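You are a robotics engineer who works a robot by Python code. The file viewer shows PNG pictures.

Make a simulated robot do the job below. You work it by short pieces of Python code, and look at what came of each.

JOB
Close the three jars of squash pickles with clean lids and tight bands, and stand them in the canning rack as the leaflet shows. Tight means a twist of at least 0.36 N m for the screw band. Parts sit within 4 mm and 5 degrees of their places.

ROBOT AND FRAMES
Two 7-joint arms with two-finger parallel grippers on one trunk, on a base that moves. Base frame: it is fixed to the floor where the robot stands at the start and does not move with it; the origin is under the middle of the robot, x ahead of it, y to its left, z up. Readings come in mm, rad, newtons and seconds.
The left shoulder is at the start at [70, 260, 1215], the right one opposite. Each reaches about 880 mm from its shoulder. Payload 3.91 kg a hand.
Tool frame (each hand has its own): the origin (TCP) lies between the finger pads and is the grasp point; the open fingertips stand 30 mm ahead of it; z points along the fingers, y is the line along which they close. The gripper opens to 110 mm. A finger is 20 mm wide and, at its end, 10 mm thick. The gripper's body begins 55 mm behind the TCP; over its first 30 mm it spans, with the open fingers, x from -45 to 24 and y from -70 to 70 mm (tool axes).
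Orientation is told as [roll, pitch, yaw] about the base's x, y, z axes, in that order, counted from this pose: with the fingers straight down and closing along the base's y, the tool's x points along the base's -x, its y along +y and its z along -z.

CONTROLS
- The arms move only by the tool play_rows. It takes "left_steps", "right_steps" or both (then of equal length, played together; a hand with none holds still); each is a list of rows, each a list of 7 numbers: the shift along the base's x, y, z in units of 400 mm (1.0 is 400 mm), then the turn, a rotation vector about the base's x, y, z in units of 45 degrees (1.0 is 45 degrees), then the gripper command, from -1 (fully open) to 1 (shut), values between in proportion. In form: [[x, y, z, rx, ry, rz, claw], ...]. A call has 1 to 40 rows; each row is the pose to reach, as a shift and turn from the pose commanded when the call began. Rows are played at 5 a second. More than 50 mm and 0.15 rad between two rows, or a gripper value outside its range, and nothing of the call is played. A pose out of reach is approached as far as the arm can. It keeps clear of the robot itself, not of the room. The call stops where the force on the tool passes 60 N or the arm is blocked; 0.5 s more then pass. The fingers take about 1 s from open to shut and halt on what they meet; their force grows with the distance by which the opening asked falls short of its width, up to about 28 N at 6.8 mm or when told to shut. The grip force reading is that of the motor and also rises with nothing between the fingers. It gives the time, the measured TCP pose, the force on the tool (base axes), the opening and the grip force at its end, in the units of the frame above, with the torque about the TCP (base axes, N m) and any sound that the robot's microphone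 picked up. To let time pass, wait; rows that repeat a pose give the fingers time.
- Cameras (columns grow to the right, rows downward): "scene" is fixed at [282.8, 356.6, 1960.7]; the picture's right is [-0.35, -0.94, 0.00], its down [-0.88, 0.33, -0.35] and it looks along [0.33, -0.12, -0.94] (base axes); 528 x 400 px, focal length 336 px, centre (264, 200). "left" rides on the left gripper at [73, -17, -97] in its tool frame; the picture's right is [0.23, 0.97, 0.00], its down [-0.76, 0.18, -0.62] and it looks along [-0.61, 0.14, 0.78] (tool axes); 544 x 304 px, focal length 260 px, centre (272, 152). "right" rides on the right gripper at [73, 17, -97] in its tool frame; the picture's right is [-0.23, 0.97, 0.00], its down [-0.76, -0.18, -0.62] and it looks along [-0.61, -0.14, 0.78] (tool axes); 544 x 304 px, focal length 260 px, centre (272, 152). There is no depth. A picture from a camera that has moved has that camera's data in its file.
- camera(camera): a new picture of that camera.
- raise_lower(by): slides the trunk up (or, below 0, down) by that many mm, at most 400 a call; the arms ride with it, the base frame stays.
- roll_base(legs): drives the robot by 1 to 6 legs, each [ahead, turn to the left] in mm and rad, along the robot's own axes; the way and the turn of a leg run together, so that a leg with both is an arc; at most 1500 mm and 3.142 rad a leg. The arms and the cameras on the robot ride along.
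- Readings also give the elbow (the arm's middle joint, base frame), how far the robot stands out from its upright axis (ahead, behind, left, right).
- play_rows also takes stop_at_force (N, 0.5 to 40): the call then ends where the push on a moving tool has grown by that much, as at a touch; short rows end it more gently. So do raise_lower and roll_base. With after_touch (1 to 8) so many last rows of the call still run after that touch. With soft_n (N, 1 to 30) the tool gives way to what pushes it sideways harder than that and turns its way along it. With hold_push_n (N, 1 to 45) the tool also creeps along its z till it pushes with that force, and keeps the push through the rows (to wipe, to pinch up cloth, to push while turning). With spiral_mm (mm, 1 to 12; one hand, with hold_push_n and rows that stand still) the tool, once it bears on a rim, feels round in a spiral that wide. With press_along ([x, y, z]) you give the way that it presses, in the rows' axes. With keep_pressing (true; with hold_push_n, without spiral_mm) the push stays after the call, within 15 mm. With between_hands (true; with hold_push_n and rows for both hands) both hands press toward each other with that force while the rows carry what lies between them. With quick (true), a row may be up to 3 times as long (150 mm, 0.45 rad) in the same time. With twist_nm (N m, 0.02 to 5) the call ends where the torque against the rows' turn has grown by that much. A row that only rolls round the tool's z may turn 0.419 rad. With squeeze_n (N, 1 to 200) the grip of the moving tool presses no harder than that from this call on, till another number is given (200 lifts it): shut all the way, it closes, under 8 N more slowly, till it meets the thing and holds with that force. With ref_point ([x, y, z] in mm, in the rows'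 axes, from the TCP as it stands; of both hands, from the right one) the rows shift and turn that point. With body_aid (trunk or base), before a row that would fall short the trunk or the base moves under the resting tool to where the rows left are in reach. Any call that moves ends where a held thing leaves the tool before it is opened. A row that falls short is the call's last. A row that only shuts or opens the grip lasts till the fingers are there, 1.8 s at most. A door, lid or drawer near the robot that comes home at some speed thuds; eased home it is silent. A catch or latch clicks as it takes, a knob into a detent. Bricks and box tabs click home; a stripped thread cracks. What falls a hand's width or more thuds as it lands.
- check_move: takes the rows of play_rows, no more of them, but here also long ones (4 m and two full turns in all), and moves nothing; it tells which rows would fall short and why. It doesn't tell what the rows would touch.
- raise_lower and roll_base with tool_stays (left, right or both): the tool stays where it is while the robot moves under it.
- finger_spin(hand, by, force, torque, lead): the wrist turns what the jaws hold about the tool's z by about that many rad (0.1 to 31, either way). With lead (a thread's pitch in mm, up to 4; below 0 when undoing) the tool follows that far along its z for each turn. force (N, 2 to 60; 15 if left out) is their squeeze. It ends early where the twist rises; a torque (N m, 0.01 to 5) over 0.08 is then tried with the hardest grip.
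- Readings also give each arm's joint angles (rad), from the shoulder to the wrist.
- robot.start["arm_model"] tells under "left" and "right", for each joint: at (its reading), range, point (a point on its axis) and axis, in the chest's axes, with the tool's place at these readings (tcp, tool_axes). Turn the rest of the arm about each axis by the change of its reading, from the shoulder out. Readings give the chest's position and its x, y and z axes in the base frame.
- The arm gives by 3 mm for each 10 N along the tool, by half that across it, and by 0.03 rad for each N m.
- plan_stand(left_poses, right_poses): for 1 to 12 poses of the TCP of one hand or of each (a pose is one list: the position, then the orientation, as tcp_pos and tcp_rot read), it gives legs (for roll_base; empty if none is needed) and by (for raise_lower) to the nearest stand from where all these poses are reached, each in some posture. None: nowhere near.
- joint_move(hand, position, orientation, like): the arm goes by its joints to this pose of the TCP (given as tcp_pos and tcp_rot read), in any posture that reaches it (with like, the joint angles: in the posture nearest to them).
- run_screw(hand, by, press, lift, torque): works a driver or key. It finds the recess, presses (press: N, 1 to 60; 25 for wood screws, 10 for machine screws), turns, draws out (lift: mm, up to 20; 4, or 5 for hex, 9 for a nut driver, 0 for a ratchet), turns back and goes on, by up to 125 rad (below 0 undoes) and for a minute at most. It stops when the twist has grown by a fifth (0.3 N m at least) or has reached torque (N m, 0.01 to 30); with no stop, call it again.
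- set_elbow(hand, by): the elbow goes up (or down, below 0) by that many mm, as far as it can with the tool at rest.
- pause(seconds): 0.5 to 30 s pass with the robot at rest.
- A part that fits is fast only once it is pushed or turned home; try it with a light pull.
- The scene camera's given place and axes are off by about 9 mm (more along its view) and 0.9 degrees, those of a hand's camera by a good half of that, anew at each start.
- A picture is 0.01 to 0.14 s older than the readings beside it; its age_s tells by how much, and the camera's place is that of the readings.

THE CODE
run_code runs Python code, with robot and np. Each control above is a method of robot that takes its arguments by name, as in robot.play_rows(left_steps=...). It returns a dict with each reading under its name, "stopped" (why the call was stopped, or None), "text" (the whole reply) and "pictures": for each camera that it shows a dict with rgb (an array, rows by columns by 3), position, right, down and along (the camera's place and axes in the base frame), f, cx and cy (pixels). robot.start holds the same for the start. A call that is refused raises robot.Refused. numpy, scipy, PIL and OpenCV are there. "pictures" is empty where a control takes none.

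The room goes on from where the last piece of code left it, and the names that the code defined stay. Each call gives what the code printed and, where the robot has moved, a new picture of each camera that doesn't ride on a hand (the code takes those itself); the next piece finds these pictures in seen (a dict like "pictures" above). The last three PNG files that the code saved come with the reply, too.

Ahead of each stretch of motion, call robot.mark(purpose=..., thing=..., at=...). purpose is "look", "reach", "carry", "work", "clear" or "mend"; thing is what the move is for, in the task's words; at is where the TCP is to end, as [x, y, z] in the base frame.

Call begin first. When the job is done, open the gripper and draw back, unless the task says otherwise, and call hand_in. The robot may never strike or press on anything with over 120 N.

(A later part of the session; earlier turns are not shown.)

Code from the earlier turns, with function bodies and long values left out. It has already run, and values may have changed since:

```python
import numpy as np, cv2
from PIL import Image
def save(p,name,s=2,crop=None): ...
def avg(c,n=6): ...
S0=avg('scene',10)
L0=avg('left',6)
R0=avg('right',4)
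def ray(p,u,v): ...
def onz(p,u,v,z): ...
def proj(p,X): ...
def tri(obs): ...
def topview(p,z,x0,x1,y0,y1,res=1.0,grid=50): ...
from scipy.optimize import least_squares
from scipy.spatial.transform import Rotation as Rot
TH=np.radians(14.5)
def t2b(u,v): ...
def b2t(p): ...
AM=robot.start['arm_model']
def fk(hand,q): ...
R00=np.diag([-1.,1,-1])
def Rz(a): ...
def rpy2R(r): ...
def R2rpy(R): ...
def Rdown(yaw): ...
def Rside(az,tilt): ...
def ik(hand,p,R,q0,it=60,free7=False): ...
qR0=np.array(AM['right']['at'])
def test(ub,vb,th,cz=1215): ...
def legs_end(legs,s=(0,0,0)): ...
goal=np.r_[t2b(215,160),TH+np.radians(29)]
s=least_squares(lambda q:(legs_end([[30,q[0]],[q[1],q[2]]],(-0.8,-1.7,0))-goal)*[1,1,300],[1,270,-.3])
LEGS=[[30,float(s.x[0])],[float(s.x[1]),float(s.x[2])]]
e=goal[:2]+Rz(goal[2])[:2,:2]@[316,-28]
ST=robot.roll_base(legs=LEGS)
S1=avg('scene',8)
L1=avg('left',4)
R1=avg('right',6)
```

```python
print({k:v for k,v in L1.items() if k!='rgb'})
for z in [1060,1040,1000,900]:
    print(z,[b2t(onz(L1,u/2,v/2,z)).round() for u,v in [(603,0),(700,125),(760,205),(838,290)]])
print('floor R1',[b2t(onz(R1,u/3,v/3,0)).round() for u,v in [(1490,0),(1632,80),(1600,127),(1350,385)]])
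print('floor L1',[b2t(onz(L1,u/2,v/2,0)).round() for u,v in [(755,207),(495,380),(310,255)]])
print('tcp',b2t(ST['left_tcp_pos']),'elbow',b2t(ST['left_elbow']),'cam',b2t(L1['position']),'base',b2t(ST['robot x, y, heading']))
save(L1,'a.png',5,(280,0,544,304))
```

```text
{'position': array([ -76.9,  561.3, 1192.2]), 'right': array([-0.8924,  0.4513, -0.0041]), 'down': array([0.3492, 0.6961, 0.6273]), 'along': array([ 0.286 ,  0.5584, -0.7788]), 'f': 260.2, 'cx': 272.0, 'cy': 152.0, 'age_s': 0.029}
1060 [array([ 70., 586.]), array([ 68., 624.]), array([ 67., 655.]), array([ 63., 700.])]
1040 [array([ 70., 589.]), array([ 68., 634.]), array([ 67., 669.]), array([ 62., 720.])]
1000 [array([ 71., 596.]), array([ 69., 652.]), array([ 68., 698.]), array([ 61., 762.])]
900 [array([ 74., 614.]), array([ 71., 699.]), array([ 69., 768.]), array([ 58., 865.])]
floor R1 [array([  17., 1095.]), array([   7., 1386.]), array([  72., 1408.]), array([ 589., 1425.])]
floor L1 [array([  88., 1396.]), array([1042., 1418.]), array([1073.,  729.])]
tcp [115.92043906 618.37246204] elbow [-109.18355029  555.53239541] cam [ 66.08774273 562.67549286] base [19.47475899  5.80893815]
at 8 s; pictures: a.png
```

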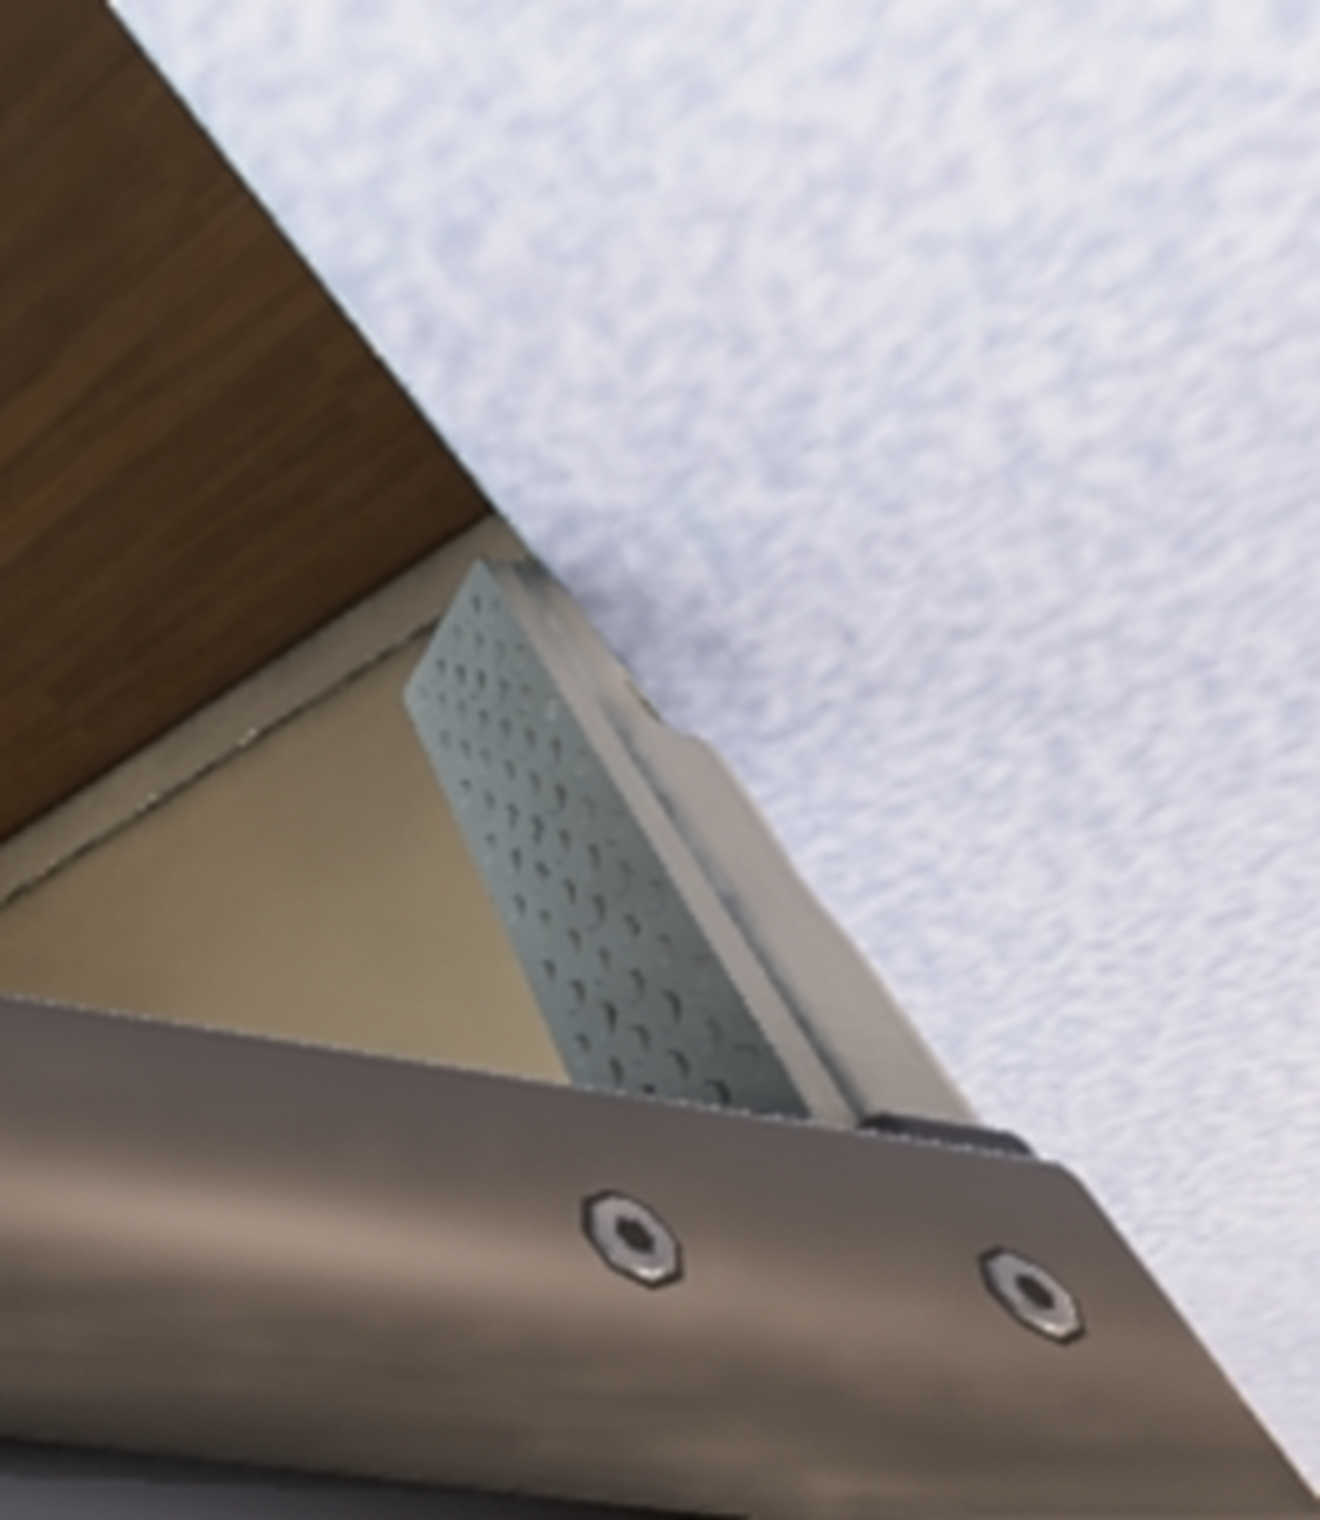

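```python
s0=ST['robot x, y, heading']
LEGS=[[165,0.09],[78,-0.215]]
e=legs_end(LEGS,s0);print(b2t(e).round(),np.degrees(e[2]-TH))
t=e[:2]+Rz(e[2])[:2,:2]@[316,-28]
robot.mark(purpose='reach',thing='jars and lids on the board',at=[float(t[0]),float(t[1]),1179])
ST=robot.roll_base(legs=LEGS);print(ST['text'])
S2=avg('scene',4);L2=avg('left',4);R2=avg('right',6)
save(R2,'b.png',3);save(L2,'c.png',2)
```

```text
[212. 154.] 29.102088209455648
clock: 10.9
left_tcp_pos: [185.4, 825.5, 1095.0]
left_tcp_rot: [-0.006, -0.005, 0.75]
left_wrist_force: [0.0, -0.5, -0.3]
left_wrist_torque: [0.01, 0.01, 0.0]
left_gripper_width: 109.9
left_grasp_force: 0.0
left_joint angles: [-0.471, 2.351, 0.342, 2.014, -1.011, 0.494, 2.471]
left_elbow: [-27.8, 733.2, 1446.9]
right_tcp_pos: [417.7, 400.2, 1180.5]
right_tcp_rot: [0.0, -0.002, 0.761]
right_wrist_force: [-0.8, -0.5, 0.9]
right_wrist_torque: [0.01, 0.0, -0.01]
right_gripper_width: 109.7
right_grasp_force: 0.0
right_joint angles: [2.197, 0.105, -1.344, 2.18, -1.398, 0.663, -2.503]
right_elbow: [625.4, 266.5, 1442.4]
trunk travel left (down, up): [-725.0, 215.0]
robot x, y, heading: [172.4, 204.6, 0.753]
stands out: [491.0, 284.0, 606.0, 345.0]
chest position: [169.8, 204.2, 1216.1]
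chest axes: [[0.725, 0.6887, 0.0011], [-0.6887, 0.725, -0.0005], [-0.0012, -0.0004, 1.0]]
stops so far: 1
at 11 s; pictures: scene, b.png, c.png
```

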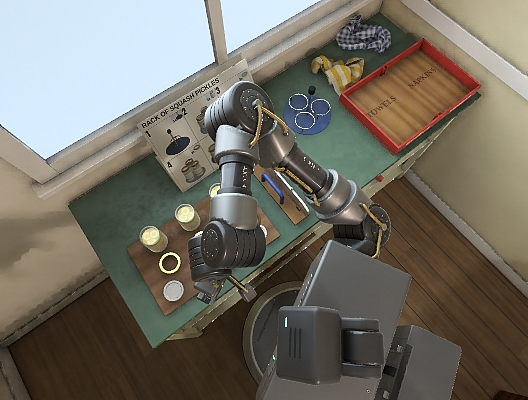

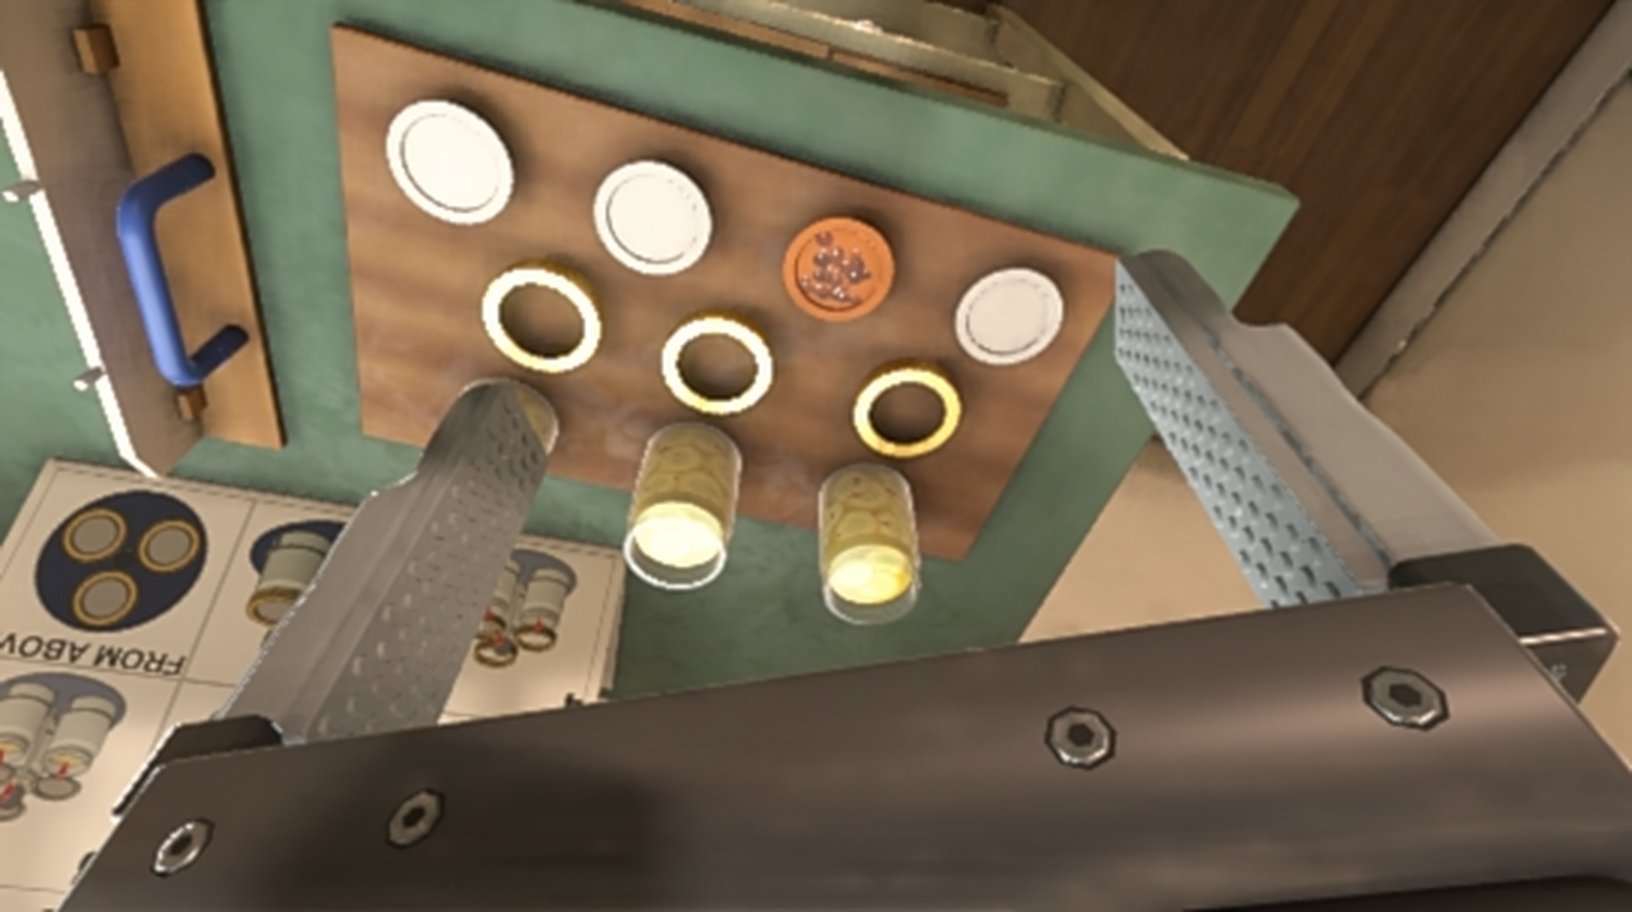

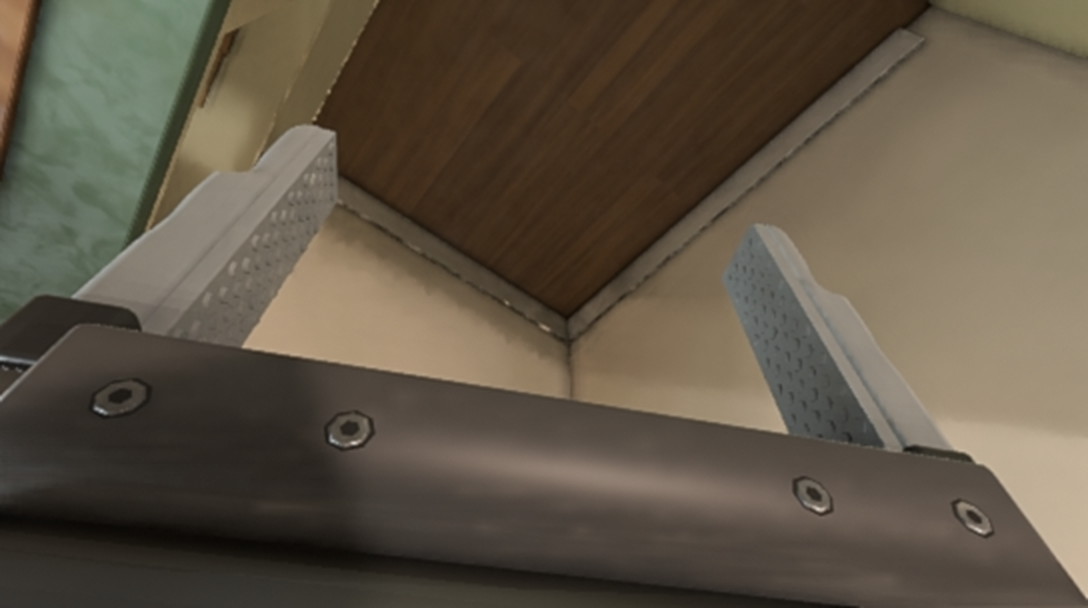

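```python
from scipy.ndimage import map_coordinates
def corr(p,c):
    B=np.stack([p['right'],p['down'],p['along']],1);U,_,Vt=np.linalg.svd(B);B=U@Vt
    B2=B@Rot.from_rotvec(c[3:6]).as_matrix()
    q=dict(p);q['position']=np.array(p['position'])+B@c[:3];q['right'],q['down'],q['along']=B2.T;return q
def onzv(p,uv,z):
    uv=np.atleast_2d(uv);d=p['along']+np.outer((uv[:,0]-p['cx'])/p['f'],p['right'])+np.outer((uv[:,1]-p['cy'])/p['f'],p['down'])
    return p['position']+d*((z-p['position'][2])/d[:,2])[:,None]
def circ(c,r,ang): return np.stack([c[0]+r*np.cos(ang),c[1]+r*np.sin(ang),np.full(len(ang),c[2])],1)
def fitc(W,r=None):
    c=W[:,:2].mean(0)
    if r is None:
        s=least_squares(lambda q:np.linalg.norm(W[:,:2]-q[:2],axis=1)-q[2],np.r_[c,35],loss='soft_l1',f_scale=0.4);return s.x
    s=least_squares(lambda q:np.linalg.norm(W[:,:2]-q,axis=1)-r,c,loss='soft_l1',f_scale=0.4);return np.r_[s.x,r]
def edges(p,c,r,sign=-1,w=3,n=72,ch=(0,0,1),thr=12,ang=None):
    # sign -1: brighter inside
    img=p['rgb'].astype(float)@np.array(ch,float)
    if ang is None: ang=np.arange(n)*2*np.pi/n
    a=proj(p,circ(c,r,ang));t=proj(p,circ(c,r,ang+0.01))-a;b=proj(p,circ(c,r+1,ang))-a
    N=np.stack([t[:,1],-t[:,0]],1);N/=np.linalg.norm(N,axis=1)[:,None];N*=np.sign((N*b).sum(1))[:,None]
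    s=np.arange(-w-1,w+1.01,0.1);out=[]
    for i in range(len(ang)):
        P_=a[i]+np.outer(s,N[i])
        if P_.min()<1 or P_[:,0].max()>img.shape[1]-1 or P_[:,1].max()>img.shape[0]-1: continue
        v=map_coordinates(img,[P_[:,1]-.5,P_[:,0]-.5],order=1)
        g=sign*(v[14:]-v[:-14])/1.4;k=g.argmax()
        if g[k]<thr or k in(0,len(g)-1): continue
        lo=k;hi=k
        while lo>0 and g[lo-1]>0.6*g[k]: lo-=1
        while hi<len(g)-1 and g[hi+1]>0.6*g[k]: hi+=1
        ww=g[lo:hi+1]-0.6*g[k];out.append(a[i]+N[i]*(s[7:-7][lo:hi+1]@ww/ww.sum()))
    return np.array(out)
def track(p,c,r,sign=-1,ws=(4,2.5,1.5),fix=False,**k):
    c=np.array(c,float)
    for w in ws:
        E=edges(p,c,r,sign,w,**k)
        if len(E)<12: return None,None
        W=onzv(p,E,c[2]);q=fitc(W,r if fix else None);c[:2]=q[:2];r=q[2]
    res=np.linalg.norm(W[:,:2]-q[:2],axis=1)-q[2];sc=np.linalg.norm(c-p['position'])/p['f']
    return E[abs(res)<max(0.5*sc,0.5)],q
def show(p,circs,name,s=3,crop=None,pts=None):
    if crop is None: crop=(0,0,p['rgb'].shape[1],p['rgb'].shape[0])
    im=Image.fromarray(p['rgb']).crop(crop);im=np.array(im.resize((im.width*s,im.height*s),Image.BICUBIC))
    for c,r in circs:
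        for u,v in (proj(p,circ(c,r,np.arange(48)*np.pi/24))-crop[:2])*s-0.5: cv2.circle(im,(int(round(u)),int(round(v))),1,(255,0,0),-1)
    if pts is not None:
        for u,v in (np.array(pts)-crop[:2])*s-0.5: cv2.circle(im,(int(round(u)),int(round(v))),1,(0,255,255),-1)
    Image.fromarray(im).save(name)
PICS={'S1':('scene',S1),'L0':('left',L0),'R0':('right',R0),'R1':('right',R1),'R2':('right',R2)}
guess={'S1':(3,dict(lidL=(521,872),lidM=(691,755),lidR=(772,700),bandL=(509,789),bandM=(610,722),bandR=(692,669))),
'L0':(2,dict(lidL=(729,156),lidM=(414,162),bandL=(665,257),bandM=(502,260),bandR=(366,261))),
'R0':(2,dict(lidM=(1027,192),bandR=(960,281))),
'R1':(3,dict(lidL=(961,597),lidM=(704,517),bandM=(735,608),bandR=(603,570))),
'R2':(3,dict(lidL=(1009,316),lidM=(653,217),lidR=(450,162),bandL=(907,411),bandM=(717,365),bandR=(541,320)))}
OBS=[]
for k,(s,g) in guess.items():
    p=PICS[k][1];allp=[]
    for n,(u,v) in g.items():
        isl=n[:3]=='lid';z=830 if isl else 842
        E,q=track(p,onz(p,u/s,v/s,z),34 if isl else 36,ws=(2.5,1.5,1.2),ch=(0,0,1) if isl else (0,.6,.4))
        print(k,n,q.round(1),len(E));OBS.append((k,n,E));allp+=list(E)
    if k in('R2','L0'): show(p,[],k+'.png',4,(80,0,400,220),allp)
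```

```text
S1 lidL [482.8 597.6  32.9] 72
S1 lidM [540.7 382.4  32.8] 72
S1 lidR [569.5 275.   32.9] 72
S1 bandL [572.  583.2  35. ] 72
S1 bandM [605.4 457.5  35.1] 72
S1 bandR [632.3 350.3  35.1] 72
L0 lidL [483.9 590.2  34.1] 72
L0 lidM [541.4 368.2  33.8] 72
L0 bandL [571.4 571.8  35.3] 72
L0 bandM [603.9 445.3  35.2] 72
L0 bandR [629.7 337.6  35.1] 72
R0 lidM [565.1 380.6  34.5] 72
R0 bandR [653.9 336.2  36.7] 51
R1 lidL [513.2 602.4  35.1] 72
R1 lidM [568.8 377.1  35.2] 72
R1 bandM [630.3 448.5  36.8] 71
R1 bandR [655.9 337.9  36.9] 72
R2 lidL [501.5 592.9  34.3] 72
R2 lidM [556.8 369.3  34.3] 72
R2 lidR [584.5 257.5  34.3] 72
R2 bandL [590.8 573.3  36.3] 72
R2 bandM [622.6 444.6  36.3] 72
R2 bandR [648.  334.6  36.4] 72
at 11 s; pictures: L0.png, R2.png
```

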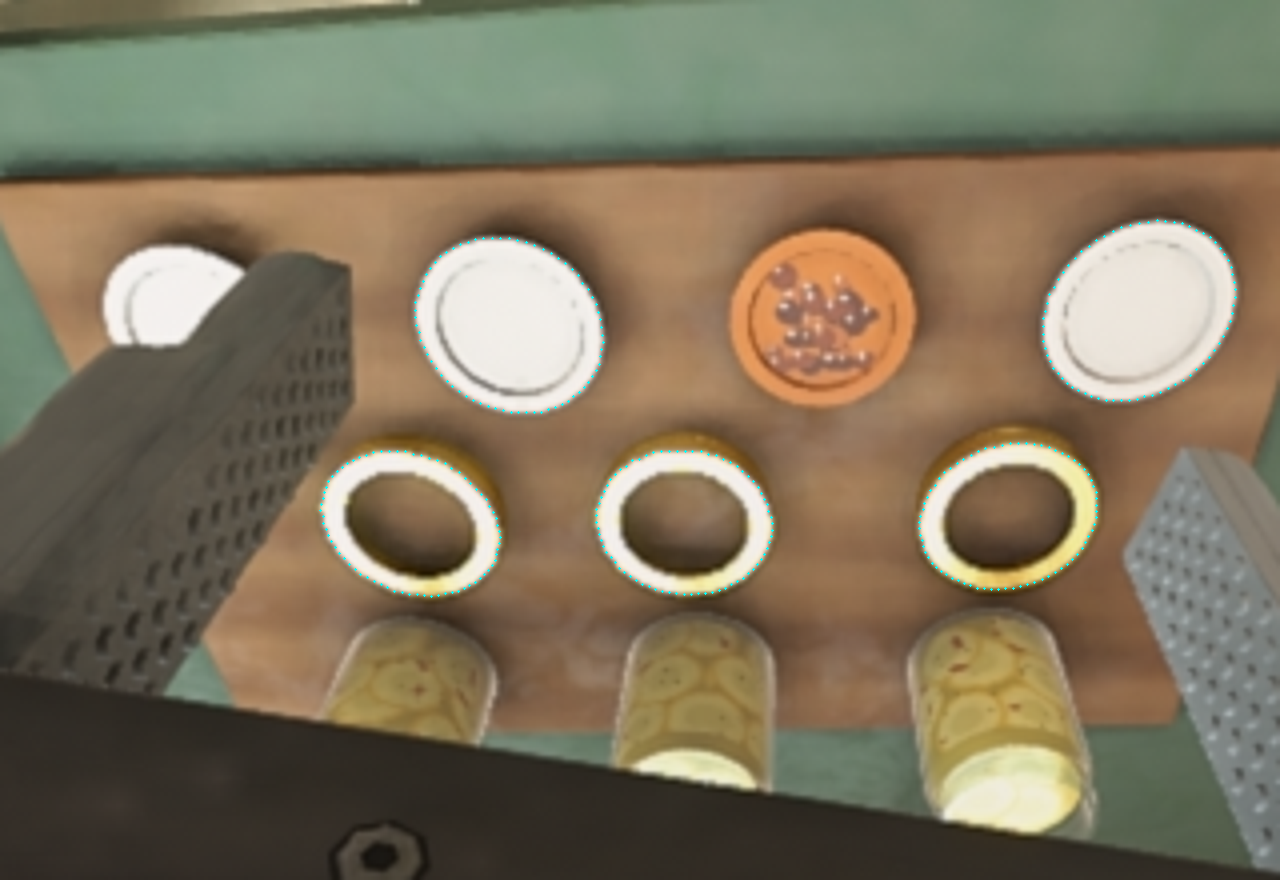

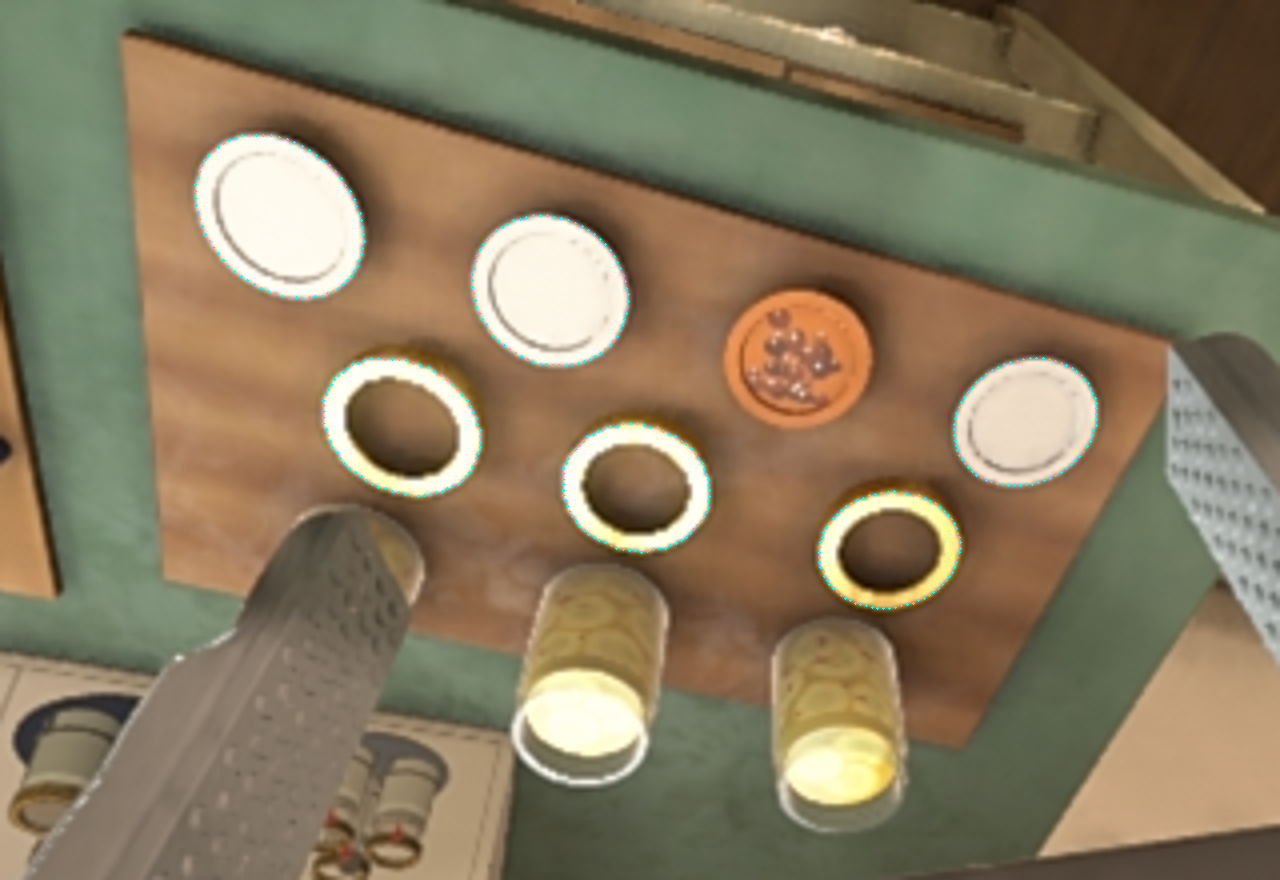

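```python
def toolpose(st,h): return np.array(st[h+'_tcp_pos'],float),rpy2R(st[h+'_tcp_rot'])
def typ(n): return n.rstrip('LMRABC') if n[-1] in 'LMRABC' else n
CAL={c:np.zeros(6) for c in['scene','left','right']}
OBJ={}
TYP={'lid':[835.,33.5],'band':[848.,35.]}
for k,n,E in OBS:
    if k=='R2': OBJ[n]=fitc(onzv(R2,E,840))[:2]
FING=[]  # (cam, nominal cam in tool frame, X_tool, uv)
def bundle(verbose=True,sp=0.7,sr=0.0012,zpri=None):
    global PC
    cams=list(CAL);pk=[k for k in PICS if any(o[0]==k for o in OBS)];on=sorted({o[1] for o in OBS});tn=sorted({typ(n) for n in on})
    x0=np.r_[np.concatenate([CAL[c] for c in cams]),np.zeros(6*len(pk)),np.concatenate([OBJ[n] for n in on]),np.concatenate([TYP[t] for t in tn]),np.zeros(3)]
    def un(x):
        i=18;cal={c:x[6*j:6*j+6] for j,c in enumerate(cams)}
        pc={k:x[i+6*j:i+6*j+6] for j,k in enumerate(pk)};i+=6*len(pk)
        ob={n:x[i+2*j:i+2*j+2] for j,n in enumerate(on)};i+=2*len(on)
        ty={t:x[i+2*j:i+2*j+2] for j,t in enumerate(tn)};i+=2*len(tn)
        return cal,pc,ob,ty,dict(zip(cams,x[i:]))
    def f(x,det=False):
        cal,pc,ob,ty,bias=un(x);r=[];cp={k:corr(PICS[k][1],cal[PICS[k][0]]+pc[k]) for k in pk}
        for k,n,E in OBS:
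            E=E[::3];z,rad=ty[typ(n)];W=onzv(cp[k],E,z);d=np.linalg.norm(W[0]-cp[k]['position'])/cp[k]['f']
            e=((np.linalg.norm(W[:,:2]-ob[n],axis=1)-rad)/d-bias[PICS[k][0]]);r.append(e/0.4)
            if det: print(k,n,round(float(np.sqrt((e**2).mean())),2),end='; ')
        for c in cams:
            s=(6,0.011) if c=='scene' else (3.5,0.006)
            r+=[cal[c][:3]/s[0],cal[c][3:]/s[1],[bias[c]/0.3]]
        for k in pk:
            m=0.01 if PICS[k][0]=='scene' else (2.5 if k in('L0','R0','R1') else 1)
            r+=[pc[k][:3]/sp/m,pc[k][3:]/sr/m]
        for c,pt,X,uv,sg in FING: r.append((proj(corr(pt,cal[c]),X)-uv)/sg)
        for t,(z,sg) in (zpri or {}).items(): r.append([(ty[t][0]-z)/sg])
        return np.concatenate(r)
    s=least_squares(f,x0,x_scale='jac',loss='soft_l1',f_scale=2.0,max_nfev=25)
    cal,PC,ob,ty,bias=un(s.x);CAL.update(cal);OBJ.update(ob);TYP.update(ty)
    sd=un(np.sqrt(np.diag(np.linalg.pinv(s.jac.T@s.jac))))
    if verbose:
        f(s.x,True);print()
        for c in cams: print(c,cal[c][:3].round(1),np.degrees(cal[c][3:]).round(2),'sd',sd[0][c][:3].round(1),'bias',round(bias[c],2))
        for k in pk: print(k,PC[k][:3].round(1),np.degrees(PC[k][3:]).round(2),end=' | ')
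        print()
        for n in on: print(n,ob[n].round(1),sd[2][n].round(1))
        for t in tn: print(t,ty[t].round(1),sd[3][t].round(1))
bundle()
def intool(p,st,h):
    t,R=toolpose(st,h);q=dict(p);q['position']=R.T@(p['position']-t)
    for a in['right','down','along']: q[a]=R.T@p[a]
    return q
RT=intool(R2,ST,'right');LT=intool(L2,ST,'left')
print({k:v for k,v in RT.items() if k!='rgb'})
X=np.array([[10,55,30],[-10,55,30],[10,-55,30],[-10,-55,30.]])
print(proj(RT,X),proj(corr(RT,CAL['right']),X))
show(R2,[],'a.png',12,(350,70,430,150),np.r_[proj(RT,X),proj(corr(RT,CAL['right']),X)])
show(R1,[],'b.png',12,(130,110,210,190),np.r_[proj(RT,X),proj(corr(RT,CAL['right']),X)])
```

```text
S1 lidL 0.11; S1 lidM 0.12; S1 lidR 0.09; S1 bandL 0.15; S1 bandM 0.17; S1 bandR 0.16; L0 lidL 0.11; L0 lidM 0.1; L0 bandL 0.13; L0 bandM 0.14; L0 bandR 0.14; R0 lidM 0.12; R0 bandR 0.14; R1 lidL 0.11; R1 lidM 0.16; R1 bandM 0.16; R1 bandR 0.17; R2 lidL 0.11; R2 lidM 0.12; R2 lidR 0.1; R2 bandL 0.11; R2 bandM 0.15; R2 bandR 0.15; 
scene [ 2.7 -1.3 -1.3] [0.21 0.56 0.5 ] sd [5.4 5.2 4.2] bias 0.04
left [0.  2.2 1.1] [-0.17 -0.34 -0.02] sd [2.5 2.6 2.7] bias 0.14
right [ 0.7 -1.4  0.2] [ 0.97  0.5  -0.23] sd [2.2 2.5 2.4] bias 0.23
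S1 [ 0. -0. -0.] [0. 0. 0.] | L0 [0.  0.5 0.3] [-0.04 -0.08 -0.  ] | R0 [-0.2 -0.4  0.4] [ 0.07 -0.08 -0.08] | R1 [ 0.4  1.1 -0.1] [-0.    0.07  0.05] | R2 [ 0.  -0.2 -0. ] [ 0.01  0.02 -0.  ] | 
bandL [575.1 568.7] [3.4 3.1]
bandM [607.3 443.1] [3.4 2.8]
bandR [633.1 335.8] [3.5 2.8]
lidL [484.  581.4] [3.1 3. ]
lidM [538.8 368.7] [3.1 2.6]
lidR [566.2 262.2] [3.2 2.7]
band [845.6  34.8] [3.7 0.4]
lid [846.2  32.3] [3.7 0.4]
{'position': array([ 72.58643502,  17.39217516, -98.34536946]), 'right': array([-0.23032001,  0.97308914,  0.00126064]), 'down': array([-0.76231978, -0.17975926, -0.62177661]), 'along': array([-0.6047987 , -0.14413709,  0.78321116]), 'f': 260.2, 'cx': 272.0, 'cy': 152.0, 'age_s': 0.047}
[[372.14872519  75.96418277]
 [372.06040311 109.65513564]
 [174.3125859  118.64077577]
 [189.10530945 145.80369254]] [[368.11656347  83.93885457]
 [368.21319972 117.1134351 ]
 [170.60975284 124.97817885]
 [185.33193886 152.09113478]]
at 11 s; pictures: a.png, b.png
```

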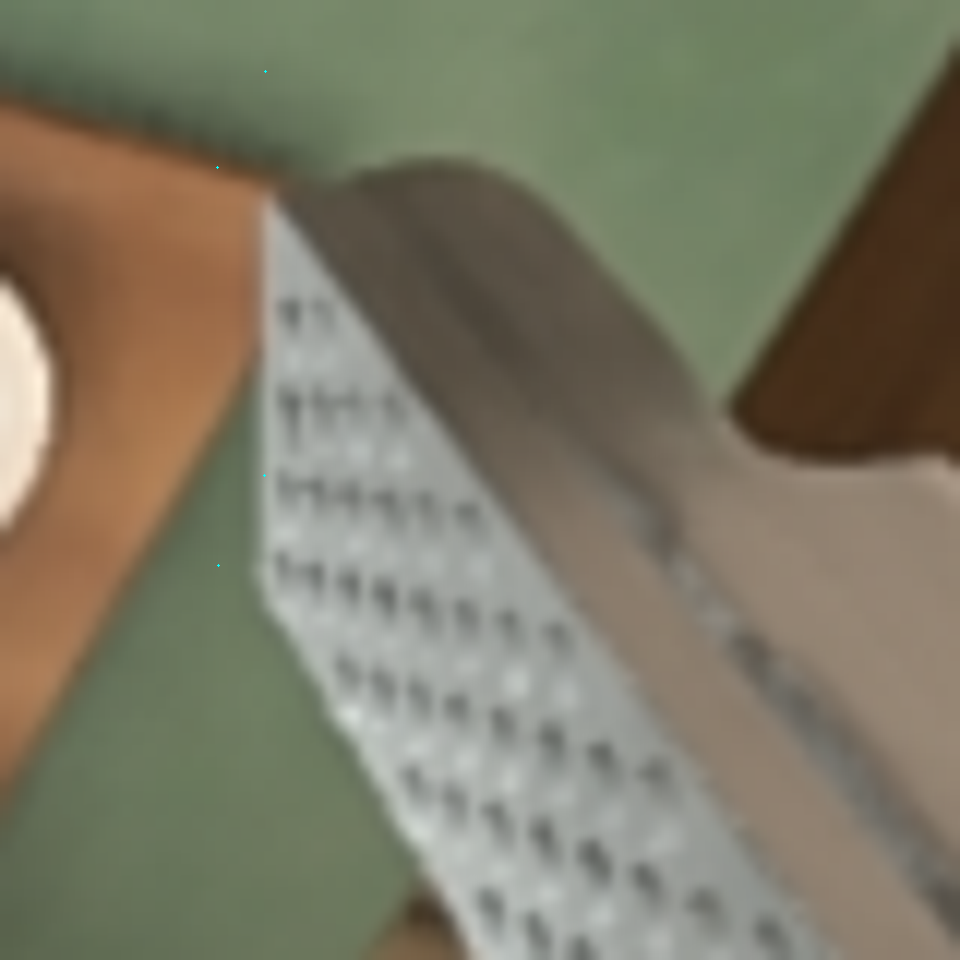

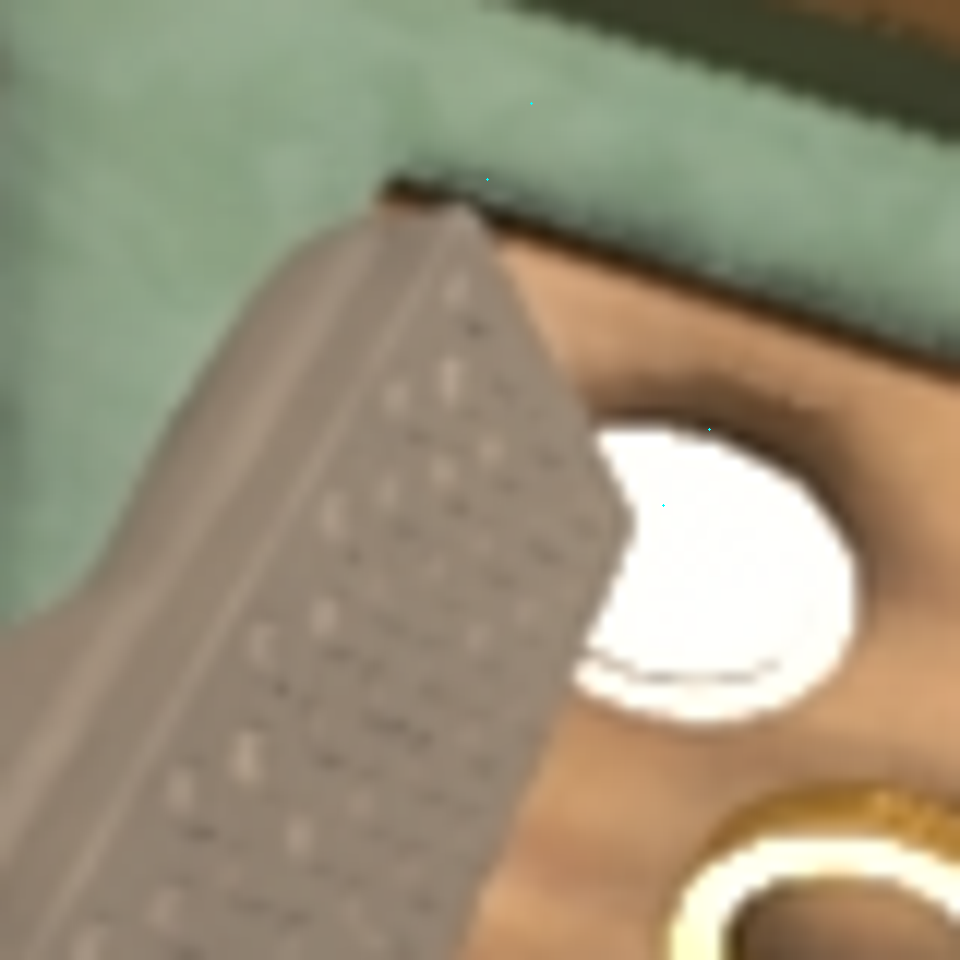

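```python
for Xk,uv in zip(X,[(372.0,86.0),(371.6,119.5),(168.7,126.5),(183.2,153.7)]): FING.append(('right',RT,Xk,np.array(uv),0.8))
show(L2,[],'a.png',12,(130,40,210,120),proj(LT,X));show(L2,[],'b.png',12,(340,90,420,170),proj(LT,X))
bundle()
def cp(k): return corr(PICS[k][1],CAL[PICS[k][0]]+PC.get(k,0))
print(proj(corr(RT,CAL['right']),X))
cS,cR2,cL0,cR1=cp('S1'),cp('R2'),cp('L0'),cp('R1')
print('rimM',tri([(cS,120+582/9,170+390/9),(cR2,80+581/4,735/4)]))
print('rimL',tri([(cS,120+267/9,170+591/9),(cR2,80+840/4,783/4)]))
print('board',tri([(cS,120+1443/9,170+584/9),(cR2,80+122/4,38/4),(cL0,70+33/5,30+87/5)]),tri([(cS,120+62/9,170+710/9),(cR2,80+964/4,748/4),(cL0,70+1513/5,30+752/5)]))
print('table corner',tri([(cS,461/3,1042/3),(cR2,1299/3,204/3),(cR1,1176/3,541/3)]))
print('divider top',tri([(cS,235+372/10,70+948/10),(cR2,82/3,380/3),(cR1,240/3,606/3)]),tri([(cS,235+566/10,70+1180/10),(cR2,12/3,194/3),(cR1,231/3,498/3)]))
```

```text
S1 lidL 0.11; S1 lidM 0.12; S1 lidR 0.09; S1 bandL 0.15; S1 bandM 0.17; S1 bandR 0.16; L0 lidL 0.11; L0 lidM 0.1; L0 bandL 0.13; L0 bandM 0.14; L0 bandR 0.15; R0 lidM 0.12; R0 bandR 0.15; R1 lidL 0.12; R1 lidM 0.17; R1 bandM 0.16; R1 bandR 0.17; R2 lidL 0.11; R2 lidM 0.12; R2 lidR 0.1; R2 bandL 0.11; R2 bandM 0.16; R2 bandR 0.15; 
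scene [ 2.2 -1.1  0.7] [0.24 0.5  0.34] sd [5.3 5.2 3.9] bias 0.05
left [0.2 1.  4.2] [-0.18 -0.26 -0.13] sd [2. 2. 2.] bias 0.15
right [ 0.1 -3.1  3.8] [ 0.92  0.6  -0.39] sd [0.5 0.6 0.6] bias 0.24
S1 [ 0. -0.  0.] [0. 0. 0.] | L0 [0.1 0.3 0.9] [-0.04 -0.06 -0.03] | R0 [-0.1  0.1  0.6] [ 0.04 -0.09 -0.04] | R1 [-0.1  0.8 -0.5] [0.02 0.04 0.07] | R2 [ 0.1 -0.2 -0.1] [0.01 0.03 0.01] | 
bandL [576.3 570.2] [2.2 1.9]
bandM [608.9 444.4] [2.2 1.5]
bandR [635.1 336.9] [2.3 1.3]
lidL [485.  582.6] [1.9 1.9]
lidM [540.5 369.5] [1.9 1.2]
lidR [568.4 262.9] [2.  1.3]
band [841.1  34.9] [2.5 0.4]
lid [841.5  32.3] [2.4 0.4]
[[371.71711984  85.38977761]
 [371.38056326 119.2936108 ]
 [168.6529571  126.7088851 ]
 [183.78406418 154.34864493]]
rimM (array([694. , 467. , 922.1]), [0.4, 0.4])
rimL (array([663. , 592.6, 917.5]), [0.3, 0.3])
board (array([538.9, 188.8, 824.7]), [0.1, 0.3, 0.2]) (array([677.9, 697.4, 826.9]), [0.0, 0.8, 0.8])
table corner (array([345. , 691.3, 819.1]), [0.8, 1.2, 0.8])
divider top (array([768.1, 130.7, 896.5]), [1.5, 1.6, 0.2]) (array([661.6, 100.5, 898.4]), [1.7, 1.1, 0.7])
at 11 s; pictures: a.png, b.png
```

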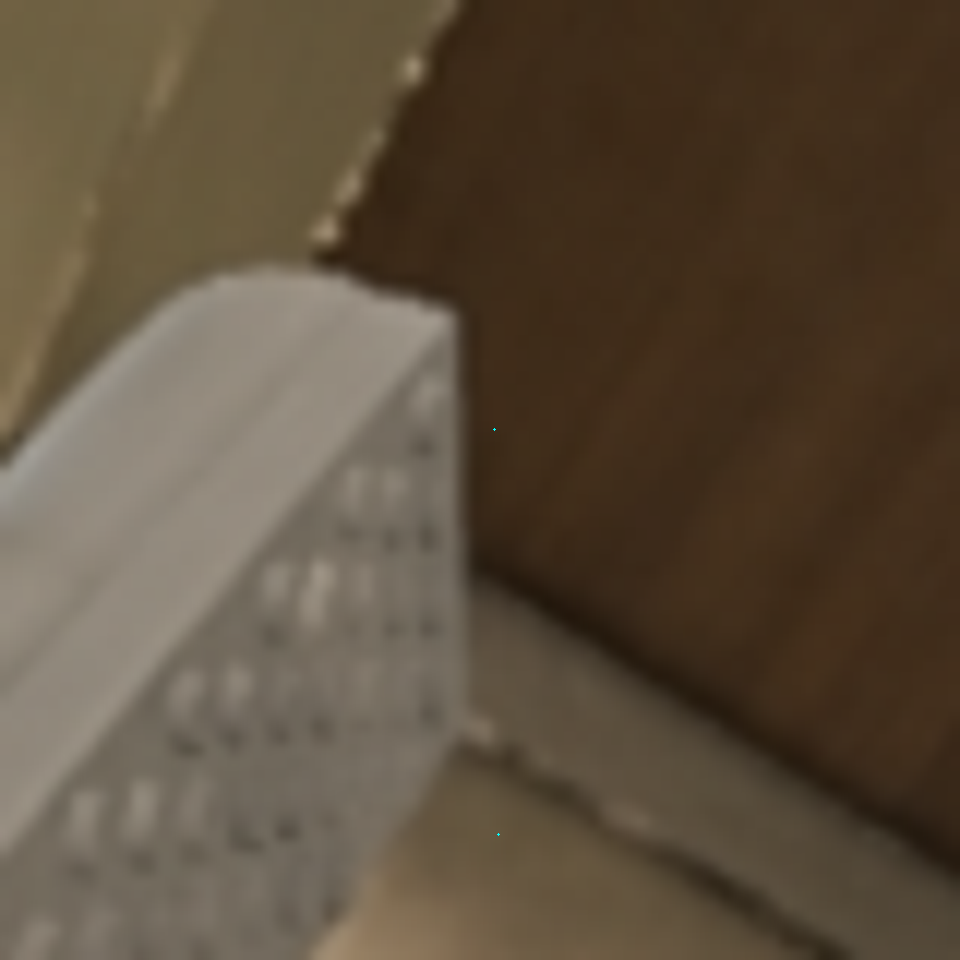

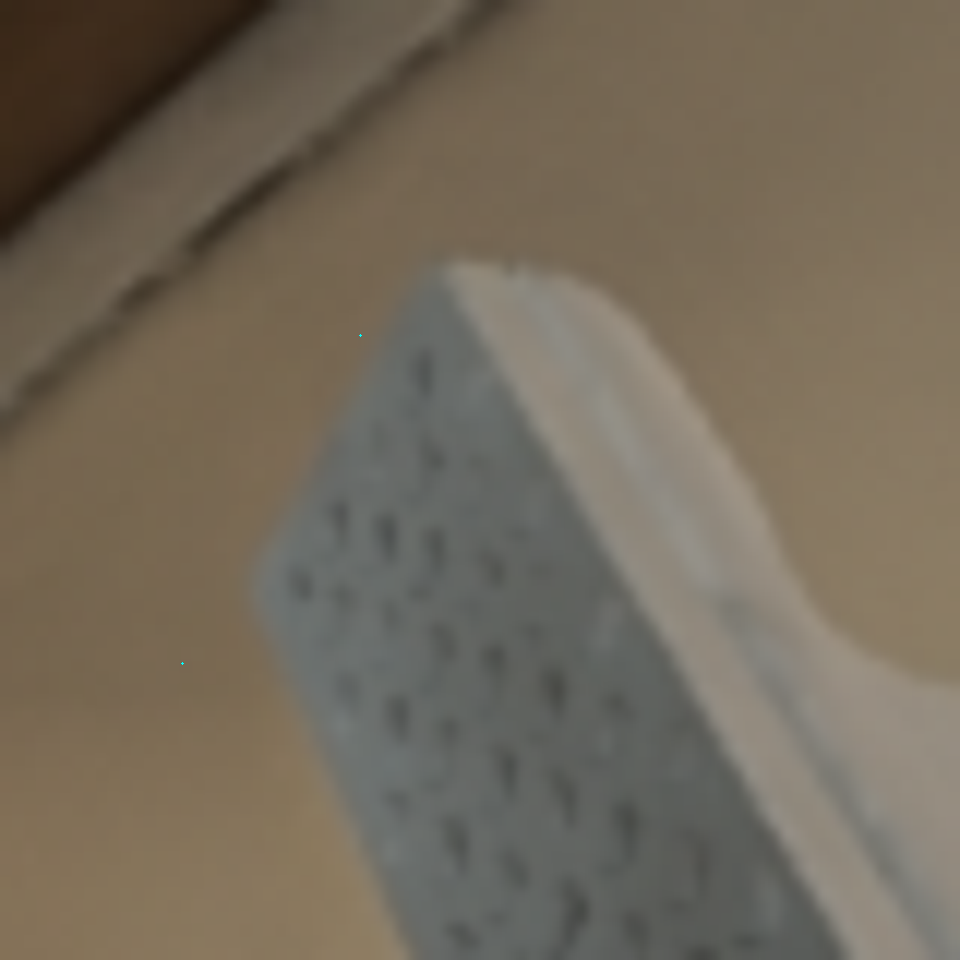

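```python
for Xk,uv in zip(X,[(376.8,111.3),(360.5,139.3),(168.2,66.0),(168.9,100.3)]): FING.append(('left',LT,Xk,np.array(uv),0.8))
bundle()
cS,cR2,cL0,cR1=cp('S1'),cp('R2'),cp('L0'),cp('R1')
E,q=track(cS,onz(cS,235+72.2,70+45,823),92,ws=(2.5,1.5),ch=(0,-1,1),thr=5,ang=np.radians(np.arange(60,290,3)));print('plate',q)
for zz in[850,860]:
  for n,(u,v) in dict(A=(63.5,32),B=(86,37),C=(70,50.3)).items(): print(zz,n,onz(cS,235+u,70+v,zz).round(1))
for zz in [960,970,980]: print('knob',onz(cS,235+77.3,70+18.5,zz).round(1))
CMD={h:toolpose(ST,h) for h in['left','right']};GR={'left':-1.,'right':-1.}
def gw(w): return float(np.clip(1-2*w/110,-1,1))
def torows(h,poses,base=None):
    p0,R0_=base or CMD[h];rows=[];prev=np.zeros(3)
    for p,R,g in poses:
        v=Rot.from_matrix(R@R0_.T).as_rotvec();n=np.linalg.norm(v)
        ax=v/n if n>1e-6 else (prev/max(1e-9,np.linalg.norm(prev)))
        v=min([v+k*2*np.pi*ax for k in(-2,-1,0,1,2)],key=lambda w:np.linalg.norm(w-prev));prev=v
        rows.append([float(a) for a in np.r_[(np.array(p)-p0)/400,v/(np.pi/4),g]])
    return rows
def chk(h,poses):
    r=robot.check_move(**{h+'_steps':torows(h,poses)});print(r['text'])
def D(x,y,z,yaw,g=-1): return (np.array([x,y,z],float),Rdown(np.radians(yaw)),g)
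for yw in [14,0]:
    chk('right',[D(485,583,950,yw),D(485,583,862,yw),D(560,586,980,yw),D(663,592,945,yw),D(576,570,960,yw),D(576,570,858,yw),D(576,570,970,yw),D(663,592,940,yw),D(663,592,940,yw-100),D(663,592,940,yw-200),D(663,592,940,yw-300),D(663,592,1060,yw-300),D(800,100,1060,yw-340),D(1010,-60,1000,24-360),D(1010,-60,940,24-360)])
```

```text
S1 lidL 0.11; S1 lidM 0.12; S1 lidR 0.09; S1 bandL 0.15; S1 bandM 0.17; S1 bandR 0.16; L0 lidL 0.11; L0 lidM 0.1; L0 bandL 0.13; L0 bandM 0.14; L0 bandR 0.15; R0 lidM 0.12; R0 bandR 0.15; R1 lidL 0.12; R1 lidM 0.17; R1 bandM 0.16; R1 bandR 0.17; R2 lidL 0.11; R2 lidM 0.12; R2 lidR 0.1; R2 bandL 0.11; R2 bandM 0.16; R2 bandR 0.15; 
scene [ 2.3 -1.3 -0.1] [0.27 0.48 0.36] sd [5.3 5.2 3.7] bias 0.04
left [-0.3  2.7  6.2] [-0.22 -0.28 -0.15] sd [0.6 0.6 0.5] bias 0.14
right [ 0.3 -3.3  4. ] [ 0.85  0.56 -0.4 ] sd [0.5 0.6 0.6] bias 0.24
S1 [ 0. -0. -0.] [0. 0. 0.] | L0 [ 0.5 -0.8 -0.4] [ 0.   -0.05 -0.  ] | R0 [-0.2  0.2  0.6] [ 0.04 -0.1  -0.03] | R1 [-0.2  0.8 -0.3] [0.04 0.03 0.07] | R2 [ 0. -0.  0.] [0.01 0.02 0.  ] | 
bandL [577.5 570.5] [1.9 1.7]
bandM [610.2 444.5] [2.  1.3]
bandR [636.4 336.8] [2.1 1.2]
lidL [486. 583.] [1.6 1.7]
lidM [541.6 369.6] [1.7 1.1]
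lidR [569.4 262.8] [1.8 1.2]
band [840.5  35. ] [2.3 0.4]
lid [840.9  32.4] [2.2 0.4]
plate [965.07958346 -96.9850447   95.44599883]
850 A [1013.5  -77.1  850. ]
850 B [ 960.4 -151.3  850. ]
850 C [925.8 -67.5 850. ]
860 A [1007.   -73.2  860. ]
860 B [ 954.3 -146.7  860. ]
860 C [920.1 -63.7 860. ]
knob [ 978.1 -104.6  960. ]
knob [ 971.1 -100.   970. ]
knob [964.2 -95.4 980. ]
right hand would fall short: row 14, 15 (row 14: joint 3, 5 at its end (1 is at the shoulder); short by 259.0 mm and 0.175 rad; another posture of the arm reaches the last pose; with body_aid the robot looks for a place from which the rows are in reach)
right hand would fall short: row 14, 15 (row 14: joint 3, 5 at its end (1 is at the shoulder); short by 259.0 mm and 0.07 rad; another posture of the arm reaches the last pose; with body_aid the robot looks for a place from which the rows are in reach)
at 11 s; pictures: scene
```

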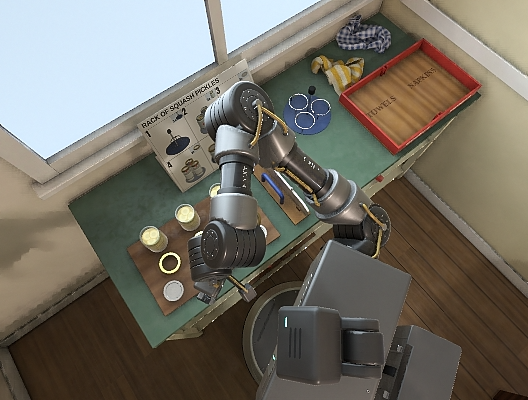

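```python
RING=dict(A=(1010,-75),B=(957,-149),C=(923,-66));RC=np.array([965,-97.])
for n,c in RING.items(): print(n,np.degrees(np.arctan2(c[1]-RC[1],c[0]-RC[0])).round(),np.linalg.norm(c-RC).round(1))
def trial(dz,ring,yend,zc=1040,jar=(663,592),yw=0):
    x,y=RING[ring];ym=yw-300
    W=[D(486,583,950,yw),D(486,583,862,yw),D(560,586,980,yw),D(*jar,945,yw),D(*jar,940,yw-100),D(*jar,940,yw-200),D(*jar,940,ym),D(*jar,zc,ym),D(750,300,zc,ym+(yend-ym)*.35),D(830,80,zc,ym+(yend-ym)*.7),D(x,y,1000,yend),D(x,y,940,yend)]
    print(dz,ring,yend,end=' : ');chk('right',[(p-[0,0,dz],R,g) for p,R,g in W])
for dz in[0,50,100,150]:
    trial(dz,'A',-334);trial(dz,'B',-99);trial(dz,'C',-216)
```

```text
A 26.0 50.1
B -99.0 52.6
C 144.0 52.2
0 A -334 : right hand would fall short: row 11 (row 11: joint 3, 5 at its end (1 is at the shoulder); short by 237.0 mm and 0.192 rad; another posture of the arm reaches the last pose; with body_aid the robot looks for a place from which the rows are in reach)
0 B -99 : right hand would fall short: row 10, 11, 12 (row 10: joint 3, 5 at its end (1 is at the shoulder); short by 4.0 mm and 0.017 rad; another posture of the arm reaches the last pose; with body_aid the robot looks for a place from which the rows are in reach)
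0 C -216 : right hand would fall short: row 11, 12 (row 11: joint 3, 5 at its end (1 is at the shoulder); short by 175.0 mm and 0.436 rad; another posture of the arm reaches the last pose; with body_aid the robot looks for a place from which the rows are in reach)
50 A -334 : every row is in reach
50 B -99 : right hand would fall short: row 11 (row 11: joint 3, 5 at its end (1 is at the shoulder); short by 176.0 mm and 0.716 rad; another posture of the arm reaches the last pose; with body_aid the robot looks for a place from which the rows are in reach)
50 C -216 : every row is in reach
100 A -334 : every row is in reach
100 B -99 : every row is in reach
100 C -216 : every row is in reach
150 A -334 : every row is in reach
150 B -99 : every row is in reach
150 C -216 : every row is in reach
at 11 s; pictures: scene
```

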